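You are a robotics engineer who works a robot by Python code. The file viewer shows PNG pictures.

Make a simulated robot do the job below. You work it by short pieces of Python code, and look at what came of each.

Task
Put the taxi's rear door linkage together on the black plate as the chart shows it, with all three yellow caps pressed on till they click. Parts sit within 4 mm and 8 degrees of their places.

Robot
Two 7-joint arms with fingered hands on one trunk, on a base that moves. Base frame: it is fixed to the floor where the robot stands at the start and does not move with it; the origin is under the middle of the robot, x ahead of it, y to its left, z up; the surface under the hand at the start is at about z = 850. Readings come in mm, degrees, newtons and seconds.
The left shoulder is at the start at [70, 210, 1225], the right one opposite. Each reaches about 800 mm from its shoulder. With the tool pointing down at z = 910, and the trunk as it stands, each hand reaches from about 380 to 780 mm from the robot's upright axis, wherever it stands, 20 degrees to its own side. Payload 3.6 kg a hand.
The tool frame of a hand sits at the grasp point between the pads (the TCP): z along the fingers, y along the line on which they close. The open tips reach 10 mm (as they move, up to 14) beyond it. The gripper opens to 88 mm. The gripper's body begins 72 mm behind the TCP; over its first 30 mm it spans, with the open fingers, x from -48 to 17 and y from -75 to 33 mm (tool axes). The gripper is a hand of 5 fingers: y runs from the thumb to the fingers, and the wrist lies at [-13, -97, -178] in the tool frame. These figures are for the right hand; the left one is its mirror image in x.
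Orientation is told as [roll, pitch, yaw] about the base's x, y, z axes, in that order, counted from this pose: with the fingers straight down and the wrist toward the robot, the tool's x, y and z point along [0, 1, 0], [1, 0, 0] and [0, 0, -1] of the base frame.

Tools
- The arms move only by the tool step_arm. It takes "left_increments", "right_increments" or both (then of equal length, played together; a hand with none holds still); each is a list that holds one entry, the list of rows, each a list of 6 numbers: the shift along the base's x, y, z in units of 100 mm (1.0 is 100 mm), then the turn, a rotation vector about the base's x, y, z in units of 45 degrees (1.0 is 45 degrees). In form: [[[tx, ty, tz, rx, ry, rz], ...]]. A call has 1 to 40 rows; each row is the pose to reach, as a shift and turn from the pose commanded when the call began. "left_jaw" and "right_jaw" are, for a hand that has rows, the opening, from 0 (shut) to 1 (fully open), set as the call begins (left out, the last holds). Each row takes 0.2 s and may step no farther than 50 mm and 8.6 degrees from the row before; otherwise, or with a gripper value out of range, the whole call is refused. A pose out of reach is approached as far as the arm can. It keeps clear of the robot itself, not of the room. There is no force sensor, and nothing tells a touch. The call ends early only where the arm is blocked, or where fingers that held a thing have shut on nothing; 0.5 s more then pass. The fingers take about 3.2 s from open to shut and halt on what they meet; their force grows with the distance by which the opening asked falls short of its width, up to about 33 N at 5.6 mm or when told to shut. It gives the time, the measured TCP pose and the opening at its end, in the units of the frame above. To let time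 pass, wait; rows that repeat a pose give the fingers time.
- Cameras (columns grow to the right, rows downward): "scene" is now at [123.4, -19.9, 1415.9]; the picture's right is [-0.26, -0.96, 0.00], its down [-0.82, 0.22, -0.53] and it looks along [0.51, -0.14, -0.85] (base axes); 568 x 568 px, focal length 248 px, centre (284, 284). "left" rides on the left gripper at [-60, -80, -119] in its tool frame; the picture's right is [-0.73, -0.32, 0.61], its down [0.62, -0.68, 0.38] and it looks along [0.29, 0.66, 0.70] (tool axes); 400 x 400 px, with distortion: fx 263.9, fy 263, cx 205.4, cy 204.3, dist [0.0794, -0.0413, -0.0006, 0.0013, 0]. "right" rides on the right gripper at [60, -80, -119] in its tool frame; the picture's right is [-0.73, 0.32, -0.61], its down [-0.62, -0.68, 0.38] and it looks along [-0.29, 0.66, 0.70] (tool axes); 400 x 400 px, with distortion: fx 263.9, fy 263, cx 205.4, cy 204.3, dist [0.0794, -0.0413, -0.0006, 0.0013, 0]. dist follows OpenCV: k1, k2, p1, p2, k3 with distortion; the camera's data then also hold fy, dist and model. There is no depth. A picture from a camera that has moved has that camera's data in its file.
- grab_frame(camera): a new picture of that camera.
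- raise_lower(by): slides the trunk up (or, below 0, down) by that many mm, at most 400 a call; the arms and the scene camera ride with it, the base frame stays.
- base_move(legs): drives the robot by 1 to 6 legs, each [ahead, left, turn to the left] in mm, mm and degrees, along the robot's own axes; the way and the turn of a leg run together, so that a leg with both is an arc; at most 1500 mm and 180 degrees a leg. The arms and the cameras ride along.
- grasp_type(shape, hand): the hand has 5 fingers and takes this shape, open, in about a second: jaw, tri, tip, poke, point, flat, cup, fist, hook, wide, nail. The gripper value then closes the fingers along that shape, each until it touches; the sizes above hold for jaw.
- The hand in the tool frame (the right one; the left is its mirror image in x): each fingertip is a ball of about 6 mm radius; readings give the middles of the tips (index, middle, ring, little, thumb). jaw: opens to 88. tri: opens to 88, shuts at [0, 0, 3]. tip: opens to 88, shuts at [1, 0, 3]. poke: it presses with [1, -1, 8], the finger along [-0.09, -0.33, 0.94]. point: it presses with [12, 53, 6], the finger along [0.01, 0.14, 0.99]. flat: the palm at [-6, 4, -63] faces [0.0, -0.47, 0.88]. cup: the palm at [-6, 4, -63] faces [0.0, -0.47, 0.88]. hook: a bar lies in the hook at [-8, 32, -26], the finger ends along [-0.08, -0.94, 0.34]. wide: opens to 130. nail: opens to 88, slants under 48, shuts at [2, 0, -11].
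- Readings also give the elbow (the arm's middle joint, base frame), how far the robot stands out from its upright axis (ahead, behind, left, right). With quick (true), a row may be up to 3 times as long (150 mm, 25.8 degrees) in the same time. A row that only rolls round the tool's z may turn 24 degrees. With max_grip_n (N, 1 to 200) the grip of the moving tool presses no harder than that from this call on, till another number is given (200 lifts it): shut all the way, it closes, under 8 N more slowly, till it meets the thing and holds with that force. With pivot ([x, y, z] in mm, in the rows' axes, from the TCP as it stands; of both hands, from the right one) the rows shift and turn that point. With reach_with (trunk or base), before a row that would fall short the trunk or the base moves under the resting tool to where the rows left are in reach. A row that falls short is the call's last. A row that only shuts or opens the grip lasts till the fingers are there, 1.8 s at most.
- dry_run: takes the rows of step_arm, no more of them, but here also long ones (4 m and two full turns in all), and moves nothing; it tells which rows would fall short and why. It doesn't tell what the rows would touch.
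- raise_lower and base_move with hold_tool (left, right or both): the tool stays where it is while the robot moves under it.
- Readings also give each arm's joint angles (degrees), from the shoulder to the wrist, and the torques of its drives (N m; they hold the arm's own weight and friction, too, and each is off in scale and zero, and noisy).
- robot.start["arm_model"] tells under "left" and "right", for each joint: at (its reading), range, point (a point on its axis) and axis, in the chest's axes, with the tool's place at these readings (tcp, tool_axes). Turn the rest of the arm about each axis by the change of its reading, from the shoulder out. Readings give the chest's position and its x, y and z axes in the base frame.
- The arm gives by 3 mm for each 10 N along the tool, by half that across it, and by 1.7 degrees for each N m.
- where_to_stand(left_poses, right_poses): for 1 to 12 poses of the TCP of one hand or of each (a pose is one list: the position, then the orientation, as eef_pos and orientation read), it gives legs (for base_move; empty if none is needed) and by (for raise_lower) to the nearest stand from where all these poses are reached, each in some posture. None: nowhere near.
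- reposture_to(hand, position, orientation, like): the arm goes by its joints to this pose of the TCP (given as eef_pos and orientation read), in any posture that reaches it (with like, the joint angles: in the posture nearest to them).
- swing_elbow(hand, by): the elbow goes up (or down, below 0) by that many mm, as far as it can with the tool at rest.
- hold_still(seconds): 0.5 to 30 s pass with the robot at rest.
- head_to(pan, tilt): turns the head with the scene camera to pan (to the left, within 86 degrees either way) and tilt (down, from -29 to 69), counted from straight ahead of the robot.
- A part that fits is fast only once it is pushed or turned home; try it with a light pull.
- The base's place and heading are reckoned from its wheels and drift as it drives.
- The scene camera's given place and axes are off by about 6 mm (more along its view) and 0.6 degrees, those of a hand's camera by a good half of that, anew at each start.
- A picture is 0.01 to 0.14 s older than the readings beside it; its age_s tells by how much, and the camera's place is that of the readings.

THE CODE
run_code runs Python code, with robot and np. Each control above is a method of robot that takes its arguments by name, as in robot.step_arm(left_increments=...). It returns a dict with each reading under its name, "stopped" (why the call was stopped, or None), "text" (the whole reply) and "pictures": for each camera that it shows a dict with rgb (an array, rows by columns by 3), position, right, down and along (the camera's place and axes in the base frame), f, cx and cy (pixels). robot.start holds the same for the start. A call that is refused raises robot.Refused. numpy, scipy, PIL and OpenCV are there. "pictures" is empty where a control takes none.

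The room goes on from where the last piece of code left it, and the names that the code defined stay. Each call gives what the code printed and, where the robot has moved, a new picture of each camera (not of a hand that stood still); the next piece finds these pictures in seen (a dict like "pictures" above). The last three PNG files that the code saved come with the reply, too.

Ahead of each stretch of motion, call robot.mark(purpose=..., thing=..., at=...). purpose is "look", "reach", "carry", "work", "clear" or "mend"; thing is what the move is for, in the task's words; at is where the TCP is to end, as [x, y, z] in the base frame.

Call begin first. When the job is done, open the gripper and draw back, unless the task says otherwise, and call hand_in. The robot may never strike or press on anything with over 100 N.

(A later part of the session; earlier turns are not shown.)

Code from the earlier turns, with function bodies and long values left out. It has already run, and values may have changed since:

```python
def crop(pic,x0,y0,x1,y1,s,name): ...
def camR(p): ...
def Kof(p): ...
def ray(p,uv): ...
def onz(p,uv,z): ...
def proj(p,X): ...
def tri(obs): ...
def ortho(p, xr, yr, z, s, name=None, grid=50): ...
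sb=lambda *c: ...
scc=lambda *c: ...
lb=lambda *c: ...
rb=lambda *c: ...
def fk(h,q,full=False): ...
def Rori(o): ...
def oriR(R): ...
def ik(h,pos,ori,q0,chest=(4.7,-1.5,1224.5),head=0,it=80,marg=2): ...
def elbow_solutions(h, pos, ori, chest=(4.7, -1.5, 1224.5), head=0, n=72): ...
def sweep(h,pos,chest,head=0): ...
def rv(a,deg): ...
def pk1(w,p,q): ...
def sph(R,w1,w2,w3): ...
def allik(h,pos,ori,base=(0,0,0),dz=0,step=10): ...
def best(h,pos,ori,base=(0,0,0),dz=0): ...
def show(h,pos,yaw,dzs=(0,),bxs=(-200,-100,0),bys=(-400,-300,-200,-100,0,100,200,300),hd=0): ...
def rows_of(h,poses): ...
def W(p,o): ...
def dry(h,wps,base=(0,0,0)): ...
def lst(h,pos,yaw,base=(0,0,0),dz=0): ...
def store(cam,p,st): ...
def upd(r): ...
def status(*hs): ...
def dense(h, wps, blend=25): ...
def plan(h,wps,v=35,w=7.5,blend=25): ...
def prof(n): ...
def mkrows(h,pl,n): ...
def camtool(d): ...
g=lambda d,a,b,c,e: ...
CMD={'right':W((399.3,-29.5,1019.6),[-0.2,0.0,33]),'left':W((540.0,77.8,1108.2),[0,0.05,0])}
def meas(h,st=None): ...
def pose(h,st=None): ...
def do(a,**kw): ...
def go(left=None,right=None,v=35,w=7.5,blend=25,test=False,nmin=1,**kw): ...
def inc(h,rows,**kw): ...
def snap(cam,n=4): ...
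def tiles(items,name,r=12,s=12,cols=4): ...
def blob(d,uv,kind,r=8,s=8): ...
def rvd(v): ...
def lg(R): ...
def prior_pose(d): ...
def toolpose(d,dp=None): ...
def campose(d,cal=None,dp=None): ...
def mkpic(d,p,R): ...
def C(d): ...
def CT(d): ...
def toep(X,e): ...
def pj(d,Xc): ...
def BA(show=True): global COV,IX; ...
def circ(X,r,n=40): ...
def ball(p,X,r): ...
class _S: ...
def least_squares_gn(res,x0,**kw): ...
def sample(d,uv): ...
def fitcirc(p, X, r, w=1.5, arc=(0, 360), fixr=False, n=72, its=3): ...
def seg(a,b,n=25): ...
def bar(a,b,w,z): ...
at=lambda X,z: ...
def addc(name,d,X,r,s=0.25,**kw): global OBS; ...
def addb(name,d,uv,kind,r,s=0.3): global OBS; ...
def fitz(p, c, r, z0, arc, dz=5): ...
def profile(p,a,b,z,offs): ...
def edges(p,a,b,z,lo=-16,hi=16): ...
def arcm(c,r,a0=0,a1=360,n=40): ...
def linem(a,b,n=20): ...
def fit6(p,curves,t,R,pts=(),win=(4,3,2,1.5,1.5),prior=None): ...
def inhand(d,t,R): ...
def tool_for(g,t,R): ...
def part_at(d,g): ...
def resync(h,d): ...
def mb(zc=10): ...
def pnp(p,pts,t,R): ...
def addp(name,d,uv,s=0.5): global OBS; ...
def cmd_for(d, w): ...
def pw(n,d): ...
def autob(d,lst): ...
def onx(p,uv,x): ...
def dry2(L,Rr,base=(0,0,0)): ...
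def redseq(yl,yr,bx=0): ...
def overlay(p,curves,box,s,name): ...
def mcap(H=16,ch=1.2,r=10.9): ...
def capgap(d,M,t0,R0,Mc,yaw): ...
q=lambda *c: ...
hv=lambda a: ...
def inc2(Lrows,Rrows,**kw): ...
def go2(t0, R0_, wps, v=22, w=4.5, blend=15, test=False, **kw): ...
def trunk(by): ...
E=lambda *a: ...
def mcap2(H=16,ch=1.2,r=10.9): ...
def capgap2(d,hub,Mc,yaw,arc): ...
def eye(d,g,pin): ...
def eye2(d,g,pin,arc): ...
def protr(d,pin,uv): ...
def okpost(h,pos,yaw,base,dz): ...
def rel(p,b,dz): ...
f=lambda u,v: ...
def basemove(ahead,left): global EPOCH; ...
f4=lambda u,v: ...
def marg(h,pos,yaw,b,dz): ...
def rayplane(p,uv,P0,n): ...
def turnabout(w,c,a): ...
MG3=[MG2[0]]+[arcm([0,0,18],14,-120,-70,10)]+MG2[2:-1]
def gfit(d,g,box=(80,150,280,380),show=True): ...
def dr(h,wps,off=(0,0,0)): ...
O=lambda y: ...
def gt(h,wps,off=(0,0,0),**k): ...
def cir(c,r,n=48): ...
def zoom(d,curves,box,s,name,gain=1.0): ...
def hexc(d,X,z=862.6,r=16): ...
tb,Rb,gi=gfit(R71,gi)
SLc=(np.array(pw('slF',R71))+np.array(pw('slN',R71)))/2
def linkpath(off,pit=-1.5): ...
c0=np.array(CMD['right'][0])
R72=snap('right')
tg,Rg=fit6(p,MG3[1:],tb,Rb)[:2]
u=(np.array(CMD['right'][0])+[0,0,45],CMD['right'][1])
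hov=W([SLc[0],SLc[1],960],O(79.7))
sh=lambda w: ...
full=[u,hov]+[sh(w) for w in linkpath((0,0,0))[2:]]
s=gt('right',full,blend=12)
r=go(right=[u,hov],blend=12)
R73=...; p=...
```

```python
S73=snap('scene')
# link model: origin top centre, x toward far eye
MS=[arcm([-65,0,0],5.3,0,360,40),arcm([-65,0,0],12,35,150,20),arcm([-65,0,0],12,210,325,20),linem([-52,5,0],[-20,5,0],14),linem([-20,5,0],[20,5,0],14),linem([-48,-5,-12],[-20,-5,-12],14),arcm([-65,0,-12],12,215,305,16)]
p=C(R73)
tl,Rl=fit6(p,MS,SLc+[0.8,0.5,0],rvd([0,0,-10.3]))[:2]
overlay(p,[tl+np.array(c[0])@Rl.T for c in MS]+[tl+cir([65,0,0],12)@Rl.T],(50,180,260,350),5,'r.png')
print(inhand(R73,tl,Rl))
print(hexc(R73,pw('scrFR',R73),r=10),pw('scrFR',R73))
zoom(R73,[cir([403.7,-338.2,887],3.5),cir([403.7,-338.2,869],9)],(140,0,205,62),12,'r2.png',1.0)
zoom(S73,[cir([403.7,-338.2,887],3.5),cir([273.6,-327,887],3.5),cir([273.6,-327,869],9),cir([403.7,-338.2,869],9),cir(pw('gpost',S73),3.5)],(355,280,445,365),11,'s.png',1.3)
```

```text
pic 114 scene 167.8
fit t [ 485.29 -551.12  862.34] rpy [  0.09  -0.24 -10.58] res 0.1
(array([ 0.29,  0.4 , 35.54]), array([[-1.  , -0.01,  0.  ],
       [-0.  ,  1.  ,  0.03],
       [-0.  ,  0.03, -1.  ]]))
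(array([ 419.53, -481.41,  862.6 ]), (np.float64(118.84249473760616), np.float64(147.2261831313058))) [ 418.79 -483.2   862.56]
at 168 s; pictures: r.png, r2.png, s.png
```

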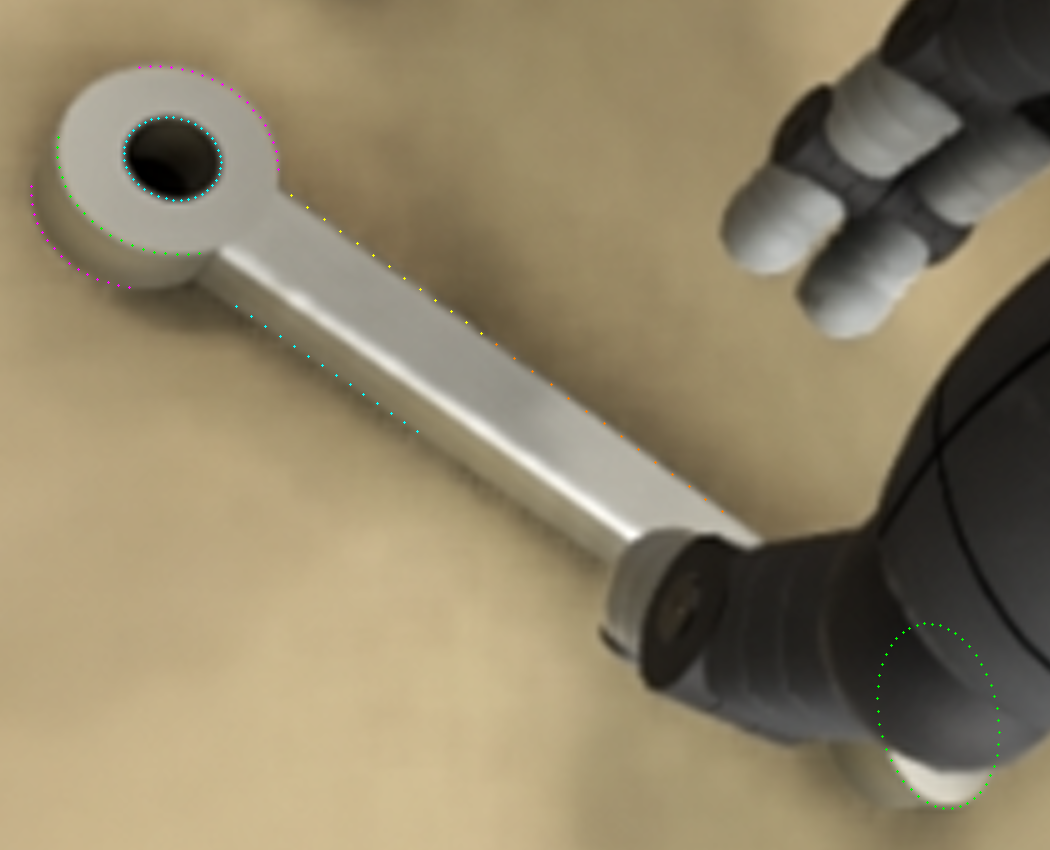

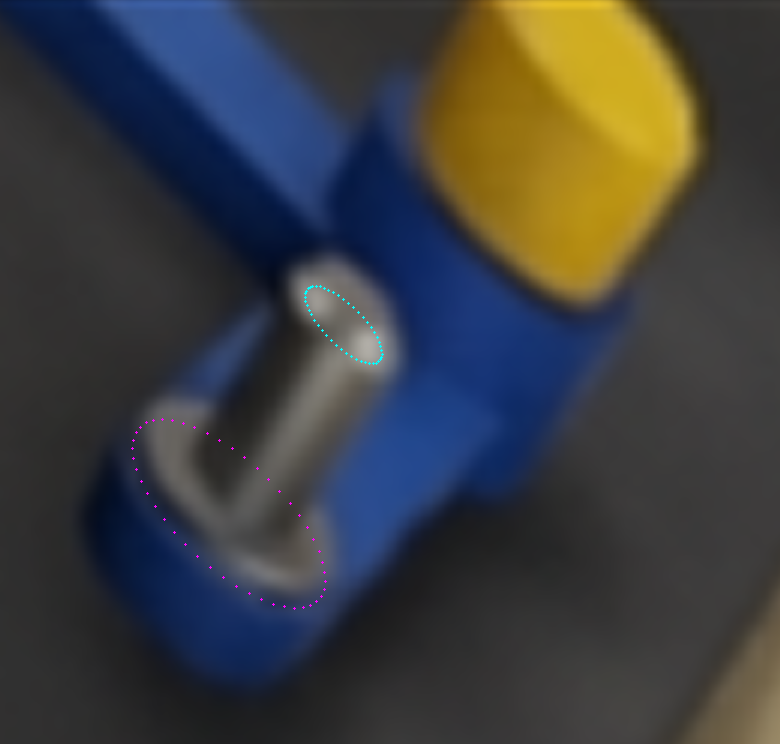

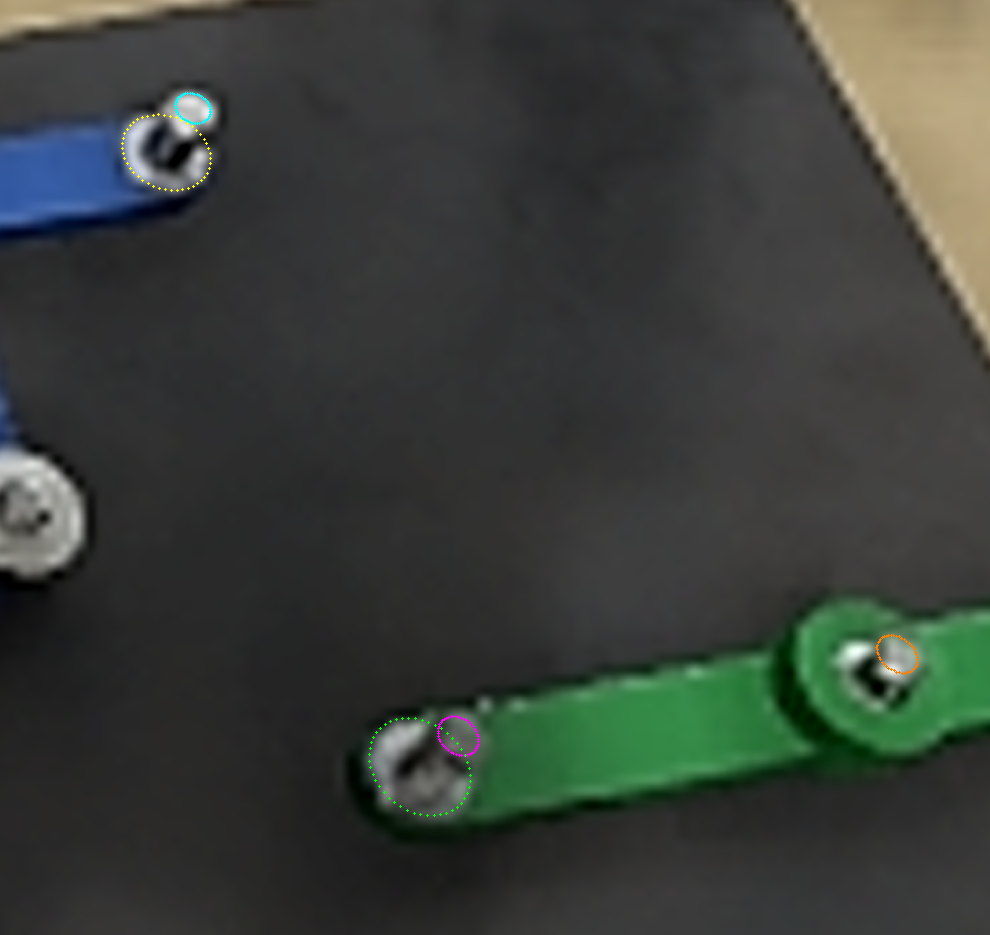

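```python
tp,tR=toolpose(R73)
dv=tl-(tp+tR@np.array([0,-0.6,-1.6])); print(dv)
c0=np.array(CMD['right'][0])
ws=[W(c0+dv*[1,1,0.6],[0,-1.5,79.5]),W(c0+dv,[0,-1.5,79.5])]
r=go(right=ws,v=10,blend=2,right_jaw=0.25)
R74=snap('right'); p=C(R74)
MS2=[MS[0],MS[1],MS[2],linem([-52,5,0],[-18,5,0],18),linem([-48,-5,-12],[-15,-5,-12],16),MS[6]]
def lfit(d,t_,R_,box=(30,110,310,340)):
    p=C(d); t_,R_=fit6(p,MS2,t_,R_)[:2]
    overlay(p,[t_+np.array(c[0])@R_.T for c in MS2]+[t_+cir([65,0,z],12)@R_.T for z in (0,-12)],box,4,'r.png')
    g=inhand(d,t_,R_); print('inhand',g[0],'eyes',t_+R_@[-65,0,0],t_+R_@[65,0,0])
    return t_,R_,g
tl,Rl,gl=lfit(R74,tl,Rl)
```

```text
[  0.07   2.05 -37.1 ]
rows 6
right cmd [ 485.18 -550.12  860.9 ] [ 0.  -1.5 79.5] meas-cmd [ 1.12  0.12 -0.5 ] [ 0.02 -0.41 -0.21]
right [486.3, -550.0, 860.4] [-0.4, -1.6, 79.3] w 21.6 q [-64.8, 131.1, -13.5, 64.5, -154.2, -69.2, -143.3] 
   tq [8.2, 5.16, 1.59, -2.83, 0.39, -0.24, -0.06] tips [[7.5, 17.3, 3.5], [-7.3, 16.2, 3.5], [-20.8, -6.3, -46.3], [-31.0, -7.1, -51.1], [0.7, -17.3, 2.6]]
t 169.5 chest [64.5, -55.8, 1175.8] base [61.8, -55.4, -0.0]
pic 115 right 169.5
fit t [ 485.36 -551.03  860.9 ] rpy [  0.52   0.49 -10.2 ] res 0.1
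inhand [ 0.29 -0.32 -0.86] eyes [ 421.39 -539.52  861.46] [ 549.33 -562.55  860.34]
at 169 s; pictures: scene, right, r.png
```

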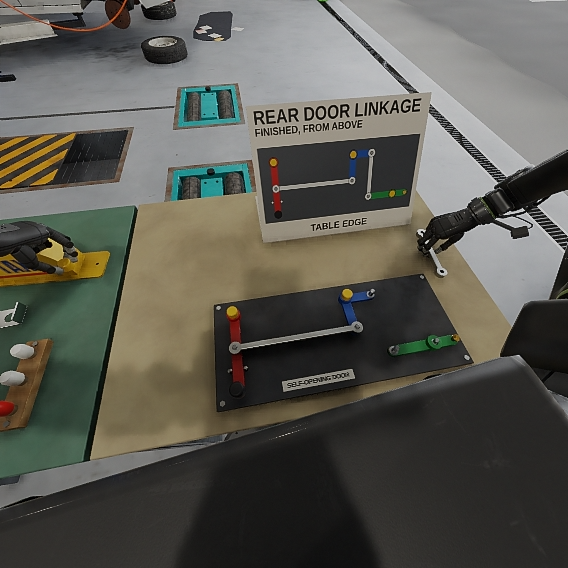

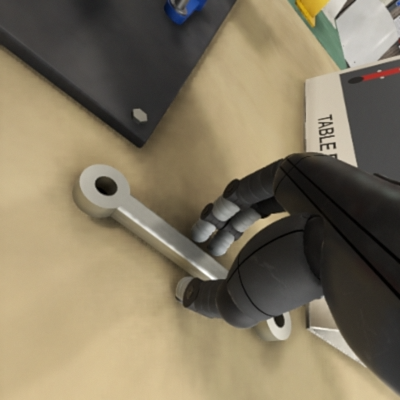

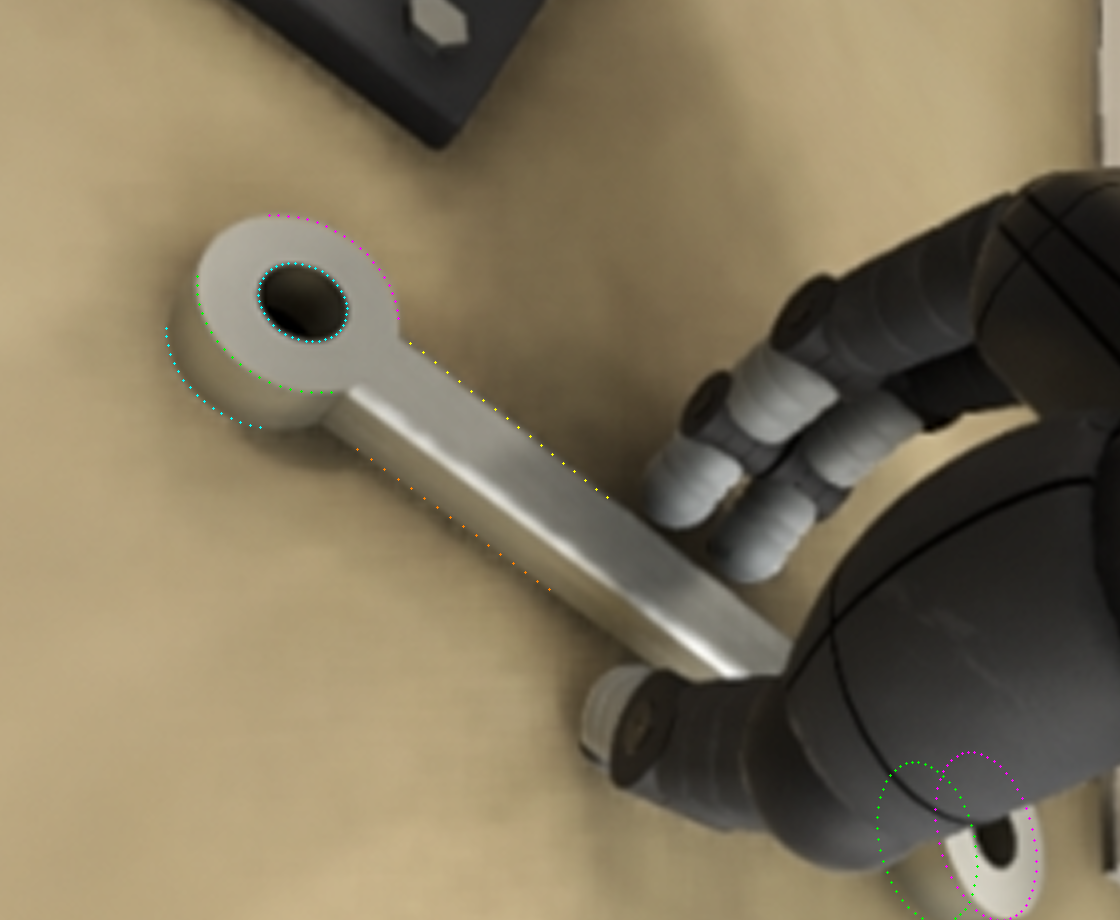

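```python
MS2=MS2+[arcm([65,0,0],5.3,215,345,16),arcm([65,0,0],12,215,350,20)]
tl,Rl,gl=lfit(R74,tl,Rl,(30,130,310,360))
r=inc('right',[[0,0,0]],right_jaw=0,max_grip_n=16)
R75=snap('right')
tl,Rl,gl=lfit(R75,tl,Rl,(30,130,310,360))
```

```text
fit t [ 485.38 -551.02  861.62] rpy [  0.07  -0.01 -10.08] res 0.09
inhand [ 0.28 -0.29 -1.58] eyes [ 421.38 -539.64  861.61] [ 549.37 -562.4   861.63]
right cmd [ 485.18 -550.12  860.9 ] [ 0.  -1.5 79.5] meas-cmd [ 1.22  0.22 -0.9 ] [ 0.02 -0.41 -0.21]
right [486.4, -549.9, 860.0] [-0.4, -1.6, 79.3] w 7.7 q [-64.9, 131.1, -13.5, 64.5, -154.2, -69.1, -143.3] 
   tq [9.28, 5.03, 1.33, -2.8, 0.38, -0.34, -0.06] tips [[8.9, 7.9, 3.3], [-7.3, 10.7, 3.6], [-20.9, -6.5, -50.8], [-29.8, -7.7, -56.6], [-0.3, -9.7, 2.3]]
t 171.1 chest [64.7, -56.0, 1175.7] base [61.8, -55.4, -0.0]
pic 116 right 171.1
fit t [ 485.6  -550.86  861.92] rpy [-0.52  0.07 -9.75] res 0.1
inhand [ 0.13 -0.13 -2.19] eyes [ 421.54 -539.86  862.  ] [ 549.66 -561.86  861.84]
at 171 s; pictures: scene, right, r.png
```

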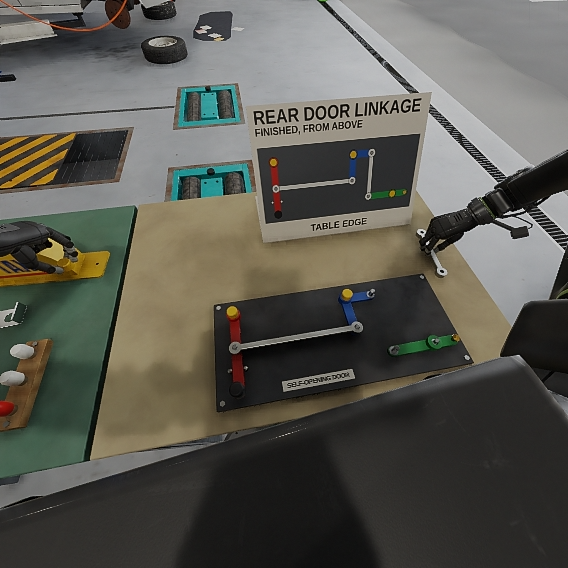

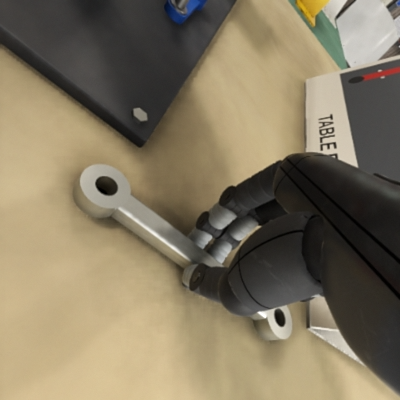

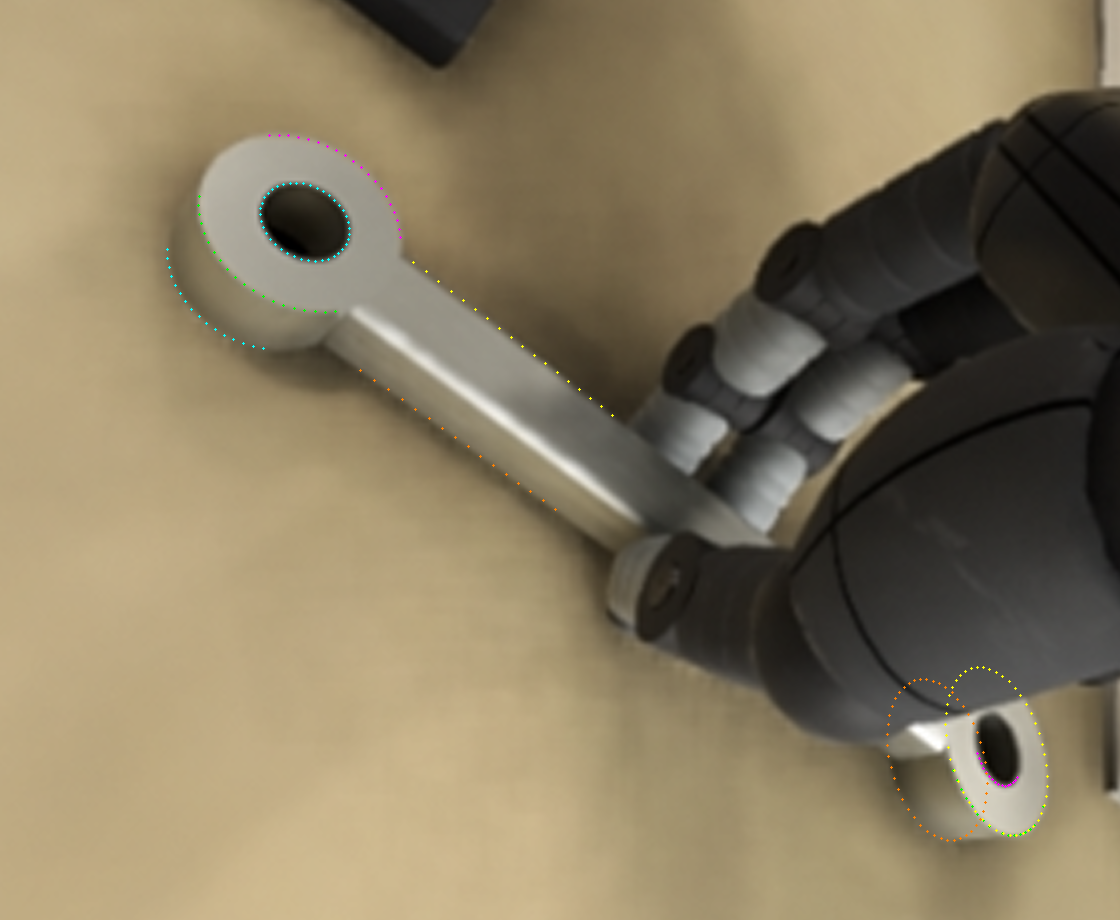

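```python
PB=np.array([403.7,-338.0,887.]); PG=np.array([273.8,-326.8,887.])
MS2[-2]=arcm([65,0,0],5.3,130,410,30)
cen=(PB+PG)/2; hl=np.degrees(np.arctan2(*(PB-PG)[[1,0]])); print(cen,hl,np.linalg.norm(PB-PG))
robot.mark(purpose="carry",thing="short link",at=[float(cen[0]),float(cen[1]),879.0])
gl0=gl
hov=cmd_for(R75,tool_for(gl,np.array([cen[0],cen[1],925.]),rvd([0,0,hl])))
c0=np.array(CMD['right'][0])
full=[(c0+[0,0,20],CMD['right'][1]),(c0+[-15,15,60],CMD['right'][1]),hov,(hov[0]+[0,0,-48],hov[1])]
s=gt('right',full,blend=15); print(s)
if 'every row' in s:
    r=inc('right',[[0,0,4],[0,0,11],[0,0,20]])
    R76=snap('right'); tl,Rl,gl=lfit(R76,*part_at(R76,gl),(30,130,310,360))
    dr_=np.array(lg(gl[1]@gl0[1].T)); print(dr_)
    if np.linalg.norm(gl[0]-gl0[0])<2 and np.linalg.norm(dr_)<5:
        r=go(right=full[1:3],blend=20,v=30)
        R77=snap('right'); tl,Rl,gl=lfit(R77,*part_at(R77,gl),(30,130,310,360))
        zoom(R77,[cir(PB,3.5),cir(PB-[0,0,18],9),cir(PG,3.5),cir(PG-[0,0,18],9)],(30,130,310,380),4,'r2.png',1.2)
```

```text
[ 338.75 -332.4   887.  ] -4.927864812863494 130.381938933274
NOT MOVED 12 every row is in reach
right cmd [ 485.18 -550.12  880.9 ] [ 0.  -1.5 79.5] meas-cmd [ 0.02 -1.08 -1.1 ] [ 0.02 -0.41 -0.21]
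right [485.2, -551.2, 879.8] [-0.4, -1.6, 79.3] w 7.0 q [-60.2, 131.7, -16.1, 67.0, -155.2, -69.4, -142.4] 
   tq [9.59, 6.5, 1.48, -3.32, 0.44, -0.5, 0.01] tips [[8.9, 7.9, 3.3], [-6.9, 9.2, 2.3], [-21.7, -4.3, -54.8], [-31.0, -3.6, -59.7], [-0.3, -9.7, 2.3]]
t 172.3 chest [64.8, -56.1, 1175.7] base [61.8, -55.4, -0.0]
pic 117 right 172.3
fit t [ 484.64 -550.85  881.91] rpy [-0.9   0.67 -8.26] res 0.1
inhand [ 0.43 -0.22 -2.3 ] eyes [ 420.32 -541.51  882.67] [ 548.96 -560.19  881.15]
[ 0.41  0.59 -1.5 ]
rows 12
right cmd [ 338.32 -331.63  923.98] [-0.06 -2.04 84.32] meas-cmd [-0.42 -0.17 -0.18] [ 0.13 -0.25 -0.23]
right [337.9, -331.8, 923.8] [-0.3, -2.2, 84.1] w 7.5 q [-23.0, 140.1, -29.7, 136.0, -153.0, -28.8, -152.3] 
   tq [4.92, 6.64, 2.21, 0.18, 0.25, -0.43, -0.07] tips [[8.9, 7.9, 3.3], [-8.1, 8.6, 3.1], [-21.1, -3.1, -55.5], [-31.0, -3.6, -59.7], [1.2, -9.6, 1.5]]
t 175.3 chest [64.3, -55.5, 1175.5] base [61.8, -55.4, -0.0]
pic 118 right 175.3
fit t [ 338.02 -335.51  930.39] rpy [16.2   5.61 -0.6 ] res 0.25
inhand [ 0.06 -3.42 -6.89] eyes [ 273.33 -334.84  936.74] [ 402.7  -336.18  924.04]
at 175 s; pictures: scene, right, r.png, r2.png
```

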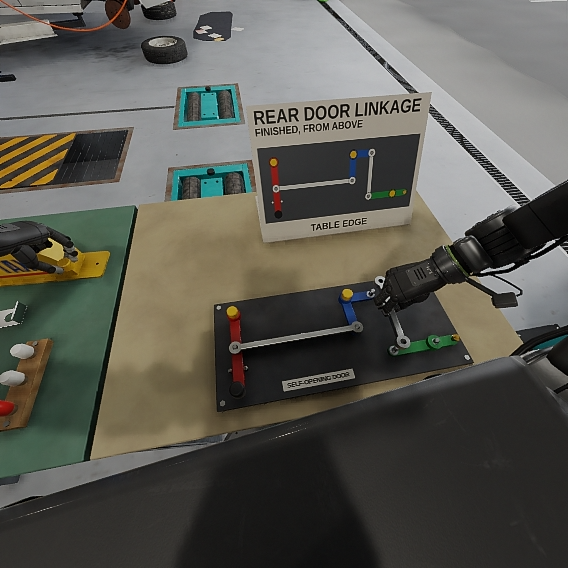

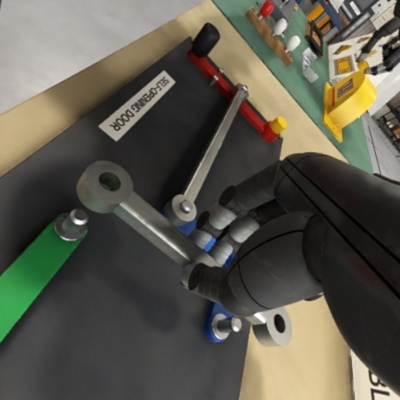

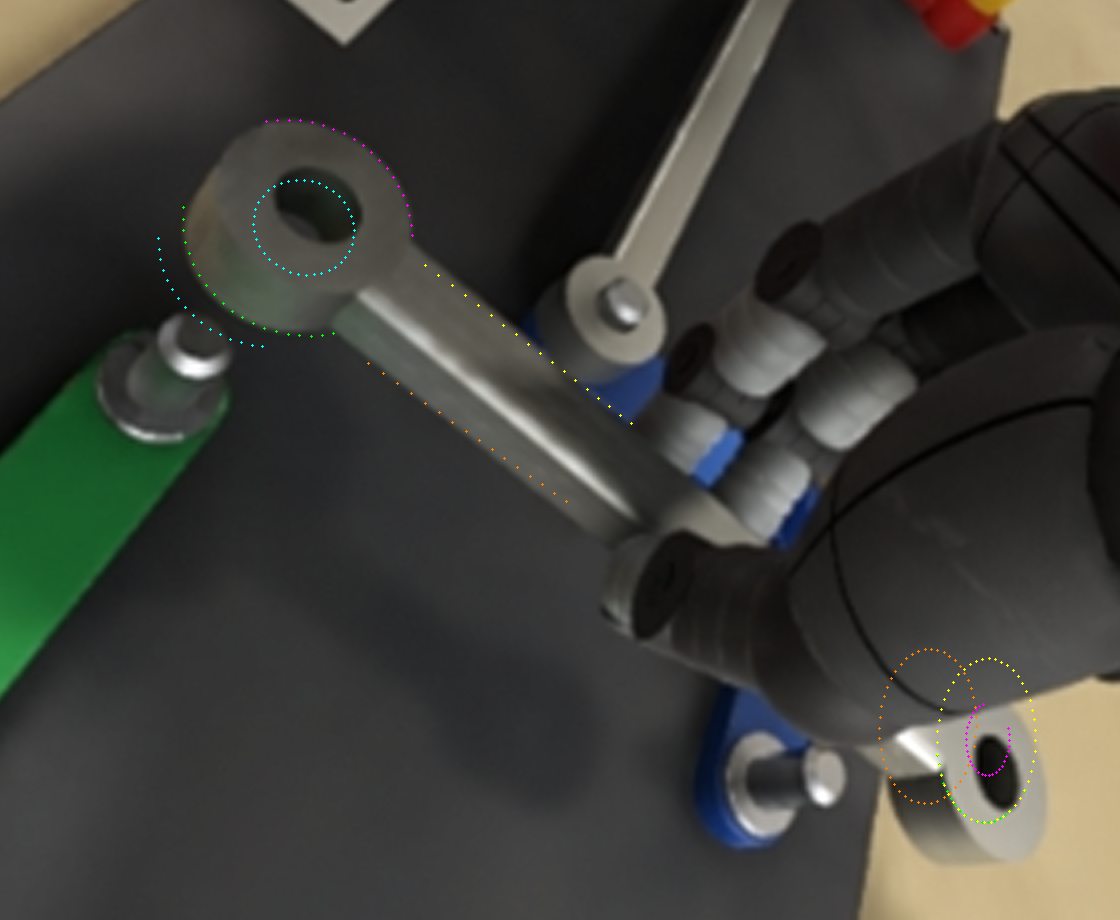

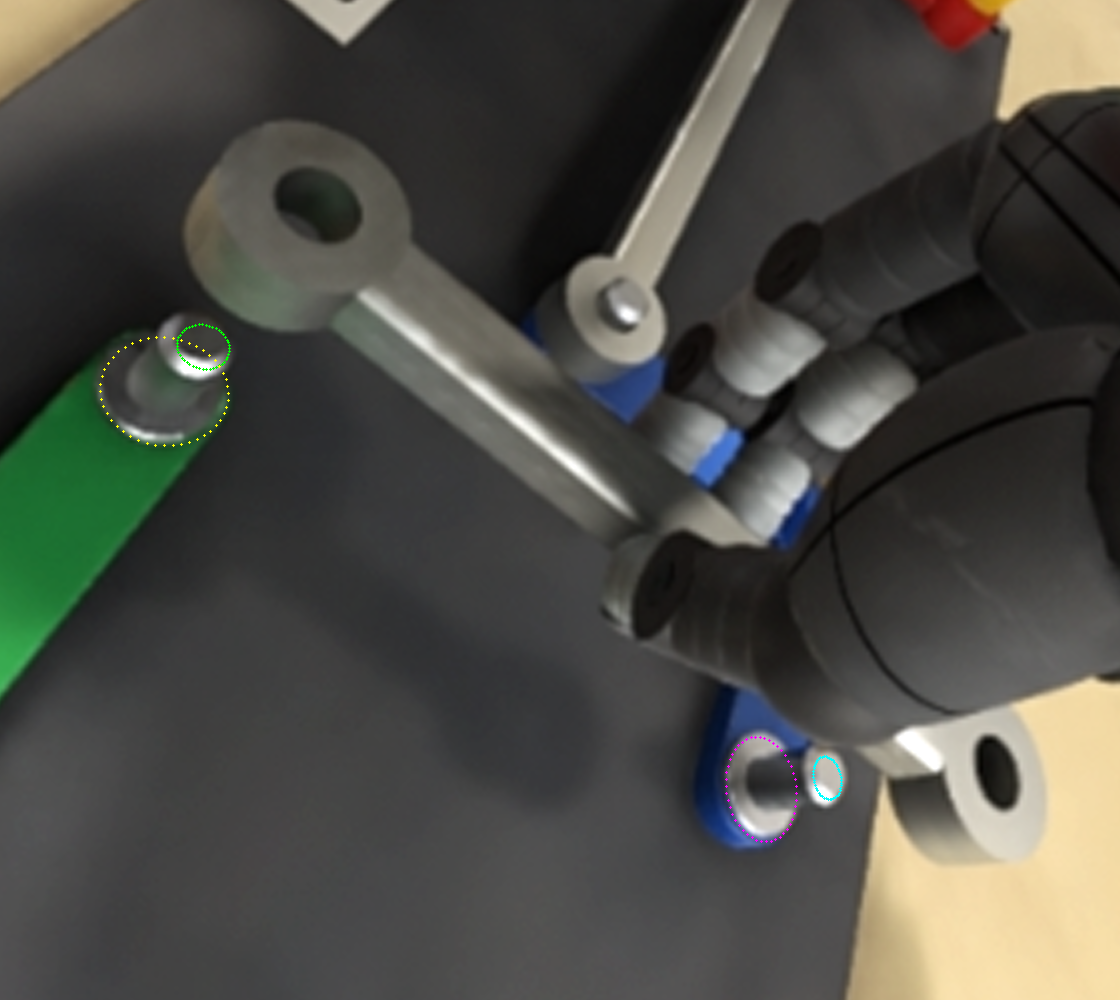

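```python
from scipy.optimize import least_squares
p=C(R77)
t0_,R0_=part_at(R77,gl0)
def two(p,t0_,R0_,uvN,uvF):
    def f(x):
        R_=R0_@rvd([0,x[3],x[4]]); t_=t0_+x[:3]
        return np.r_[(proj(p,t_+R_@[-65,0,0])[0]-uvN)*3,(proj(p,t_+R_@[65,0,0])[0]-uvF)*3,x[:3]]
    x=least_squares(f,np.zeros(5)).x; print(x)
    return t0_+x[:3],R0_@rvd([0,x[3],x[4]])
t_,R_=two(p,t0_,R0_,np.array([109.5,181.25]),np.array([279.25,323.25]))
MS2=[MS[0],MS[1],linem([-52,5,0],[-18,5,0],18),linem([-48,-5,-12],[-25,-5,-12],12),MS[6],arcm([65,0,0],5.3,0,360,30),arcm([65,0,0],12,300,420,20),arcm([65,0,-12],12,230,320,14)]
t_,R_=fit6(p,MS2,t_,R_,win=(2,1.5,1.5,1.2))[:2]
overlay(p,[t_+np.array(c[0])@R_.T for c in MS2],(30,130,310,360),4,'r.png')
tl,Rl=t_,R_; gl=inhand(R77,tl,Rl); print(gl[0],'eyes',t_+R_@[-65,0,-12],t_+R_@[65,0,-12])
zoom(R77,[cir(PG,3.5),cir(PG-[0,0,18],9)],(50,200,100,250),16,'r2.png',1.4)
zoom(R77,[cir(PB,3.5),cir(PB-[0,0,18],9)],(200,300,250,350),16,'r3.png',1.1)
```

```text
[-0.34 -0.2  -0.14 -0.8  -3.58]
fit t [ 338.03 -332.42  926.01] rpy [-0.01 -0.16 -8.17] res 0.1
[ 0.38 -0.51 -2.4 ] eyes [ 273.73 -323.2   913.83] [ 402.41 -341.66  914.19]
at 175 s; pictures: r.png, r2.png, r3.png
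```

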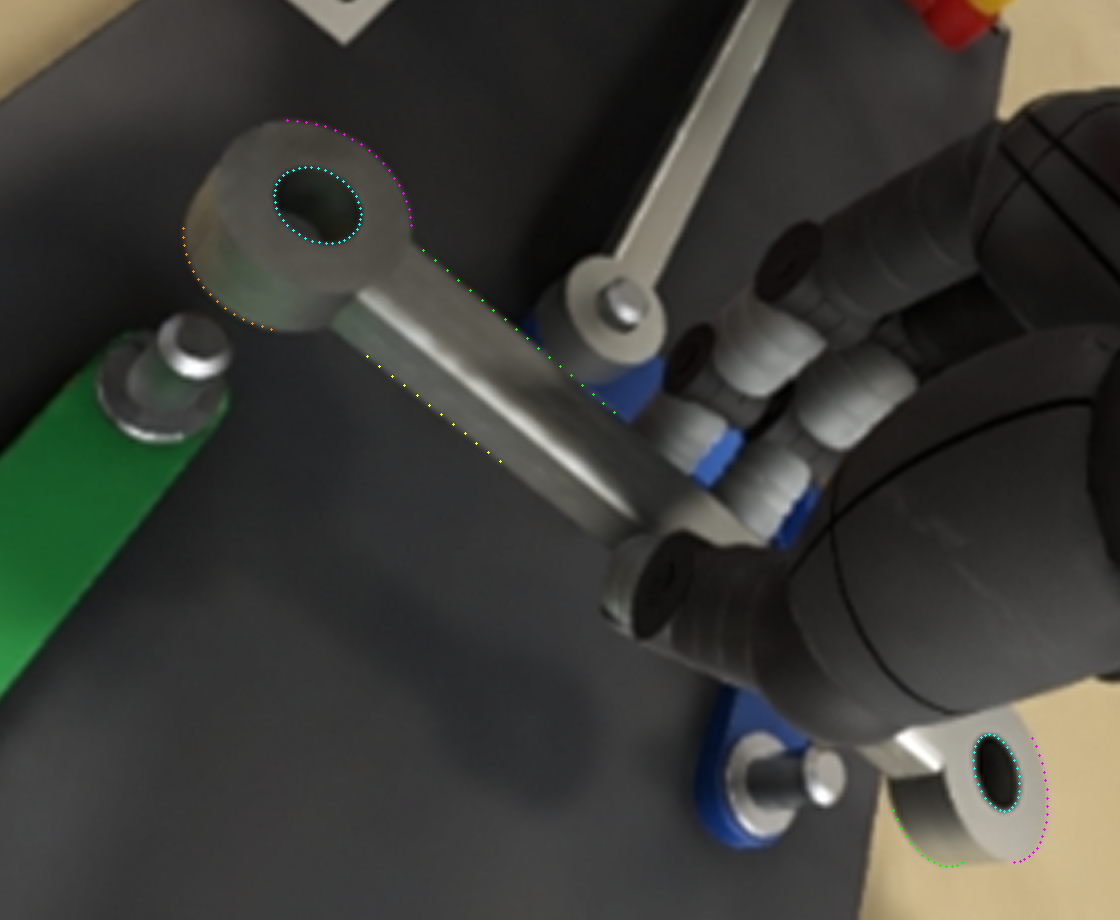

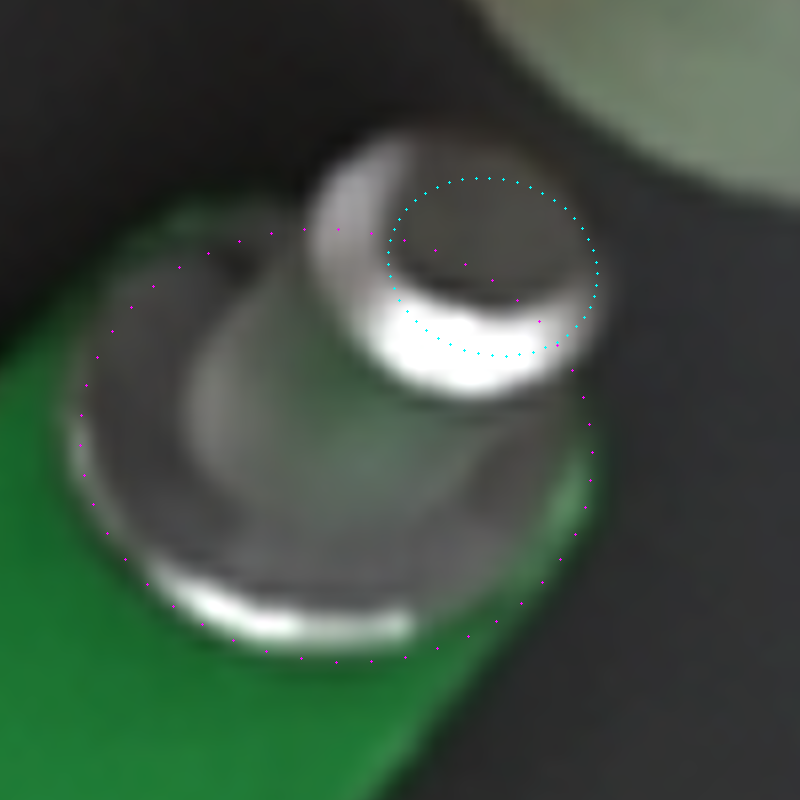

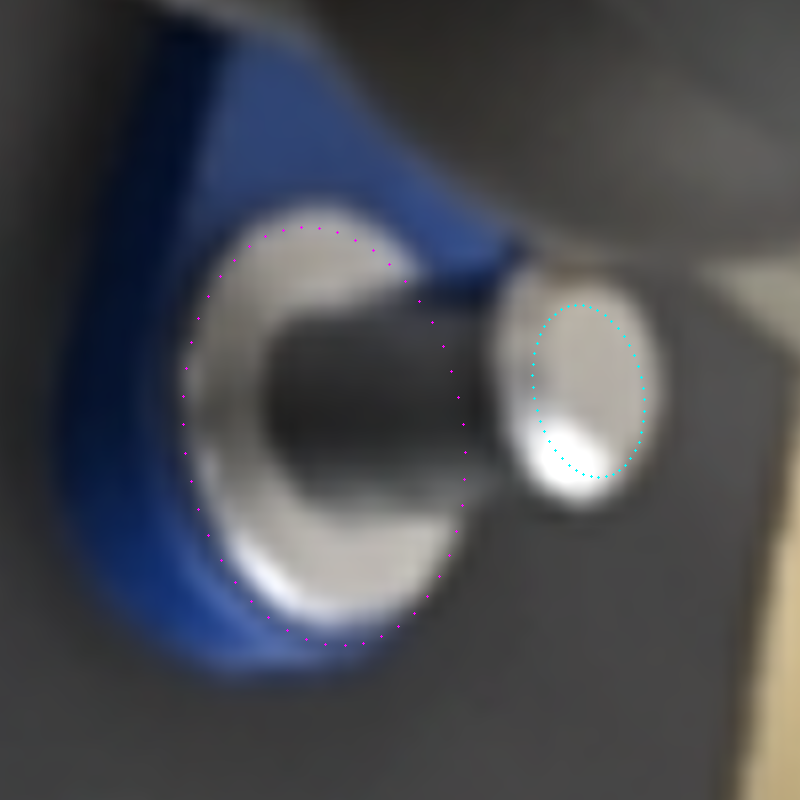

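```python
for dz in (0,0.7):
    print([np.array(onz(p,uv,z+dz)) for uv,z in [((80.3,213.6),887.3),((70.5,226.8),869),((237.6,323.0),887.3),((220.5,325.9),869)]])
PG1=(np.array(onz(p,(80.3,213.6),888))+np.array(onz(p,(70.5,226.8),869.5)))/2; PB1=(np.array(onz(p,(237.6,323.0),888))+np.array(onz(p,(220.5,325.9),869.5)))/2
cen=(PB1+PG1)/2; hl=np.degrees(np.arctan2(*(PB1-PG1)[[1,0]])); print(PG1,PB1,cen,hl,np.linalg.norm(PB1-PG1))
w=cmd_for(R77,tool_for(gl,np.array([cen[0],cen[1],903.5]),rvd([0,0,hl])))
s=gt('right',[w,(w[0]+[0,0,-25],w[1])],v=6); print(s)
if 'every row' in s:
    r=go(right=[w],v=7)
    R78=snap('right'); p=C(R78)
    t_,R_=part_at(R78,gl)
    zoom(R78,[t_+np.array(c[0])@R_.T for c in MS2]+[cir([PG1[0],PG1[1],869.5],9),cir([PB1[0],PB1[1],869.5],9)],(30,130,310,360),4,'r.png',1.2)
```

```text
[array([ 272.58, -325.49,  887.3 ]), array([ 273.02, -326.7 ,  869.  ]), array([ 404.03, -336.93,  887.3 ]), array([ 403.61, -337.26,  869.  ])]
[array([ 272.56, -325.86,  888.  ]), array([ 273.  , -327.03,  869.7 ]), array([ 403.4 , -337.25,  888.  ]), array([ 403.05, -337.55,  869.7 ])]
[ 272.78 -326.4   878.75] [ 403.3  -337.36  878.75] [ 338.04 -331.88  878.75] -4.801120243325458 130.9780331385158
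NOT MOVED 10 every row is in reach
rows 5
right cmd [ 338.29 -331.06  901.47] [ 0.1  -2.07 87.68] meas-cmd [ 0.91 -0.54  0.73] [ 0.13 -0.01 -0.08]
right [339.2, -331.6, 902.2] [0.1, -2.2, 87.6] w 7.5 q [-29.3, 137.6, -25.9, 133.4, -155.2, -27.6, -153.6] 
   tq [5.48, 7.17, 2.63, -0.07, 0.2, -0.59, 0.0] tips [[8.9, 7.9, 3.3], [-7.2, 9.4, 3.2], [-21.1, -3.1, -55.5], [-31.0, -3.6, -59.7], [1.2, -9.6, 1.5]]
t 176.8 chest [64.3, -55.7, 1175.5] base [61.8, -55.4, -0.0]
pic 119 right 176.8
at 177 s; pictures: scene, right, r.png
```

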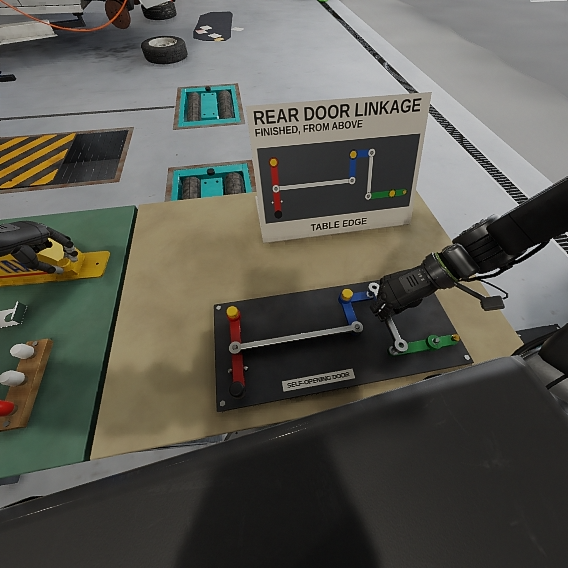

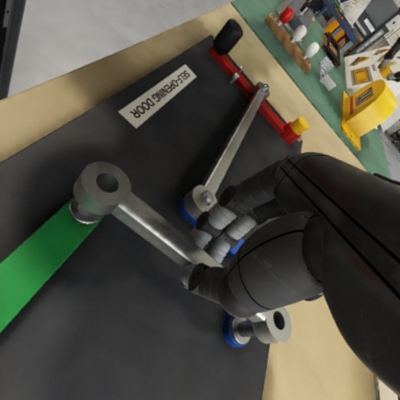

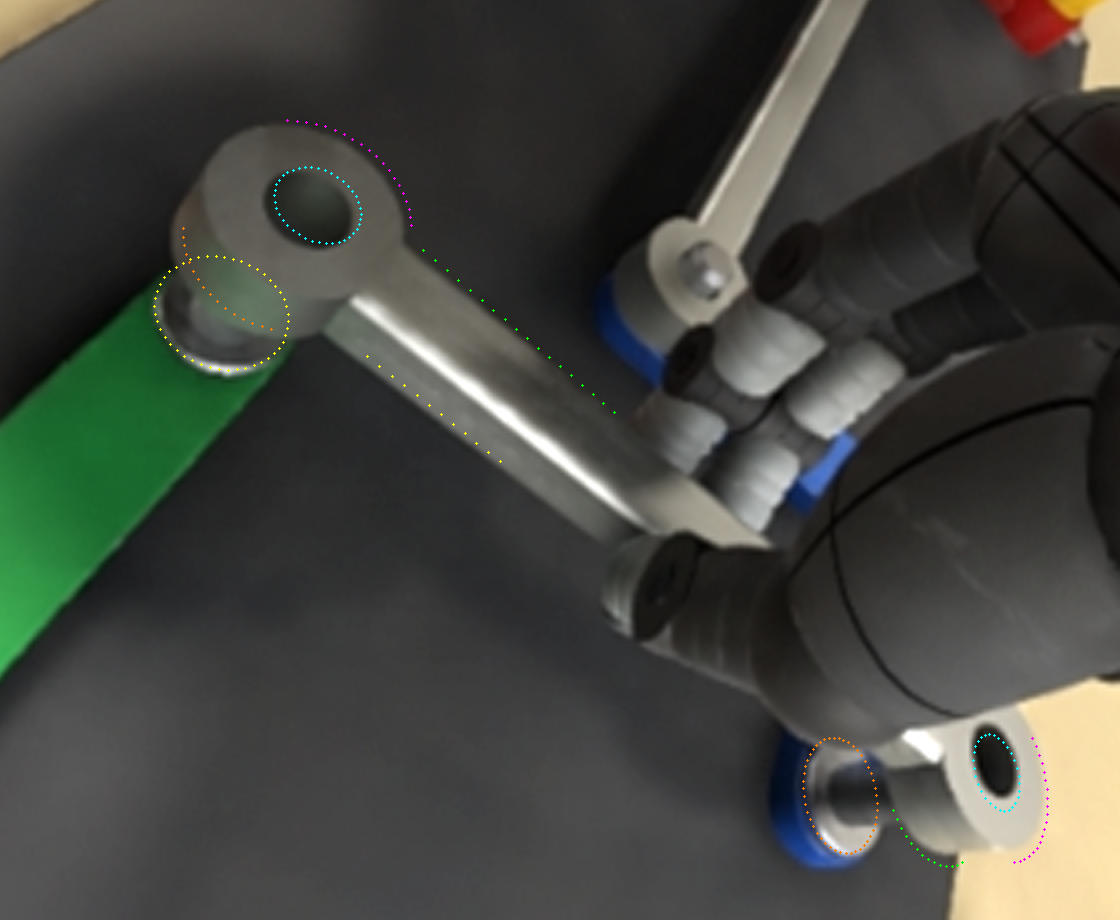

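```python
t_,R_=two(p,t_,R_,np.array([30+310/4,130+211/4]),np.array([30+995/4,130+761/4]))
t_,R_=fit6(p,MS2,t_,R_,win=(2,1.5,1.5,1.2))[:2]
tl,Rl=t_,R_; gl=inhand(R78,tl,Rl); print(gl[0],'eyes',t_+R_@[-65,0,-12],t_+R_@[65,0,-12])
print(toolpose(R78)[0],toolpose(R77)[0])
zoom(R78,[t_+np.array(c[0])@R_.T for c in MS2]+[cir([273.0,-326.95,869.5],9),cir([273.0,-326.95,869.5],5)],(60,155,140,235),11,'r2.png',1.4)
zoom(R78,[t_+np.array(c[0])@R_.T for c in MS2]+[cir([403.2,-337.5,869.5],9),cir([403.2,-337.5,869.5],5)],(215,290,300,360),11,'r3.png',1.1)
```

```text
[-0.19 -0.05 -0.03  0.3   1.51]
fit t [ 337.92 -332.15  903.86] rpy [-0.38  0.54 -3.13] res 0.1
[ 0.77 -0.6  -2.5 ] eyes [ 272.91 -328.68  892.47] [ 402.71 -335.77  891.25]
[ 338.72 -331.49  901.38] [ 338.48 -331.87  923.63]
at 177 s; pictures: r2.png, r3.png
```

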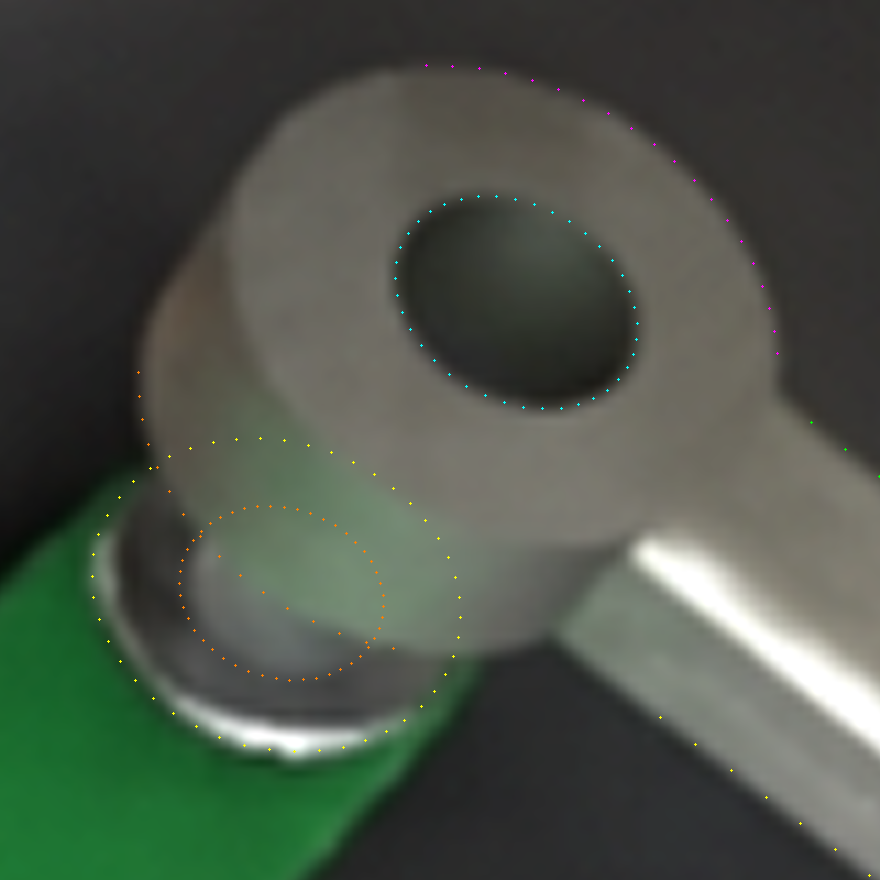

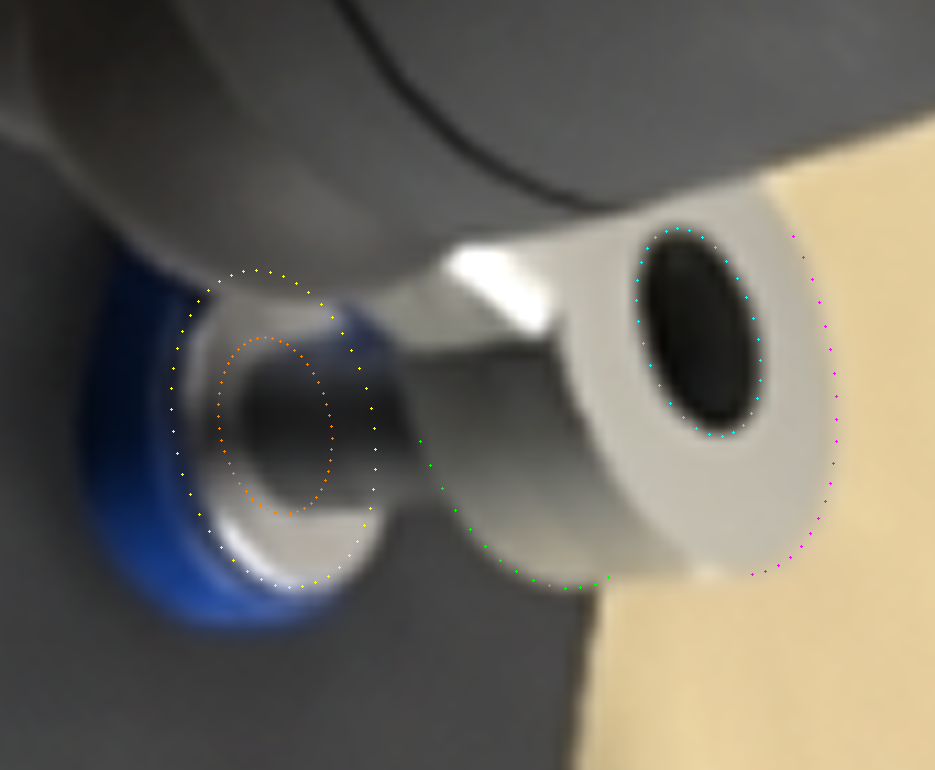

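```python
r=inc('right',[[0.9,0.25,-1.5,0,0,-1.35],[0.9,0.25,-4.5,0,0,-1.35],[0.9,0.25,-7.5,0,0,-1.35],[0.9,0.25,-10,0,0,-1.35]])
R79=snap('right'); R79['contact']=True; p=C(R79)
t_,R_=part_at(R79,gl)
t_,R_=fit6(p,MS2,t_,R_,win=(3,2,1.5,1.5,1.2))[:2]
print('eyes',t_+R_@[-65,0,-12],t_+R_@[65,0,-12])
zoom(R79,[t_+np.array(c[0])@R_.T for c in MS2]+[cir([273.25,-326.95,869.5],9),cir([404,-337.2,869.5],9)],(30,130,310,360),4,'r.png',1.2)
```

```text
right cmd [ 339.19 -330.81  891.47] [ 0.1  -2.07 86.33] meas-cmd [-0.19  0.01 -0.87] [ 0.03 -0.1  -0.33]
right [339.0, -330.8, 890.6] [0.0, -2.1, 86.0] w 7.6 q [-30.7, 135.5, -25.2, 133.1, -154.7, -25.4, -153.9] 
   tq [5.49, 6.36, 2.84, 0.56, 0.34, -0.54, -0.03] tips [[8.9, 7.9, 3.3], [-7.2, 9.4, 3.2], [-21.1, -3.1, -55.5], [-31.0, -3.6, -59.7], [1.2, -9.6, 1.5]]
t 178.0 chest [64.3, -55.7, 1175.5] base [61.8, -55.4, -0.0]
pic 120 right 178.0
fit t [ 338.65 -331.64  892.74] rpy [-0.31  0.7  -4.6 ] res 0.1
eyes [ 273.71 -326.48  881.53] [ 403.29 -336.9   879.95]
at 178 s; pictures: scene, right, r.png
```

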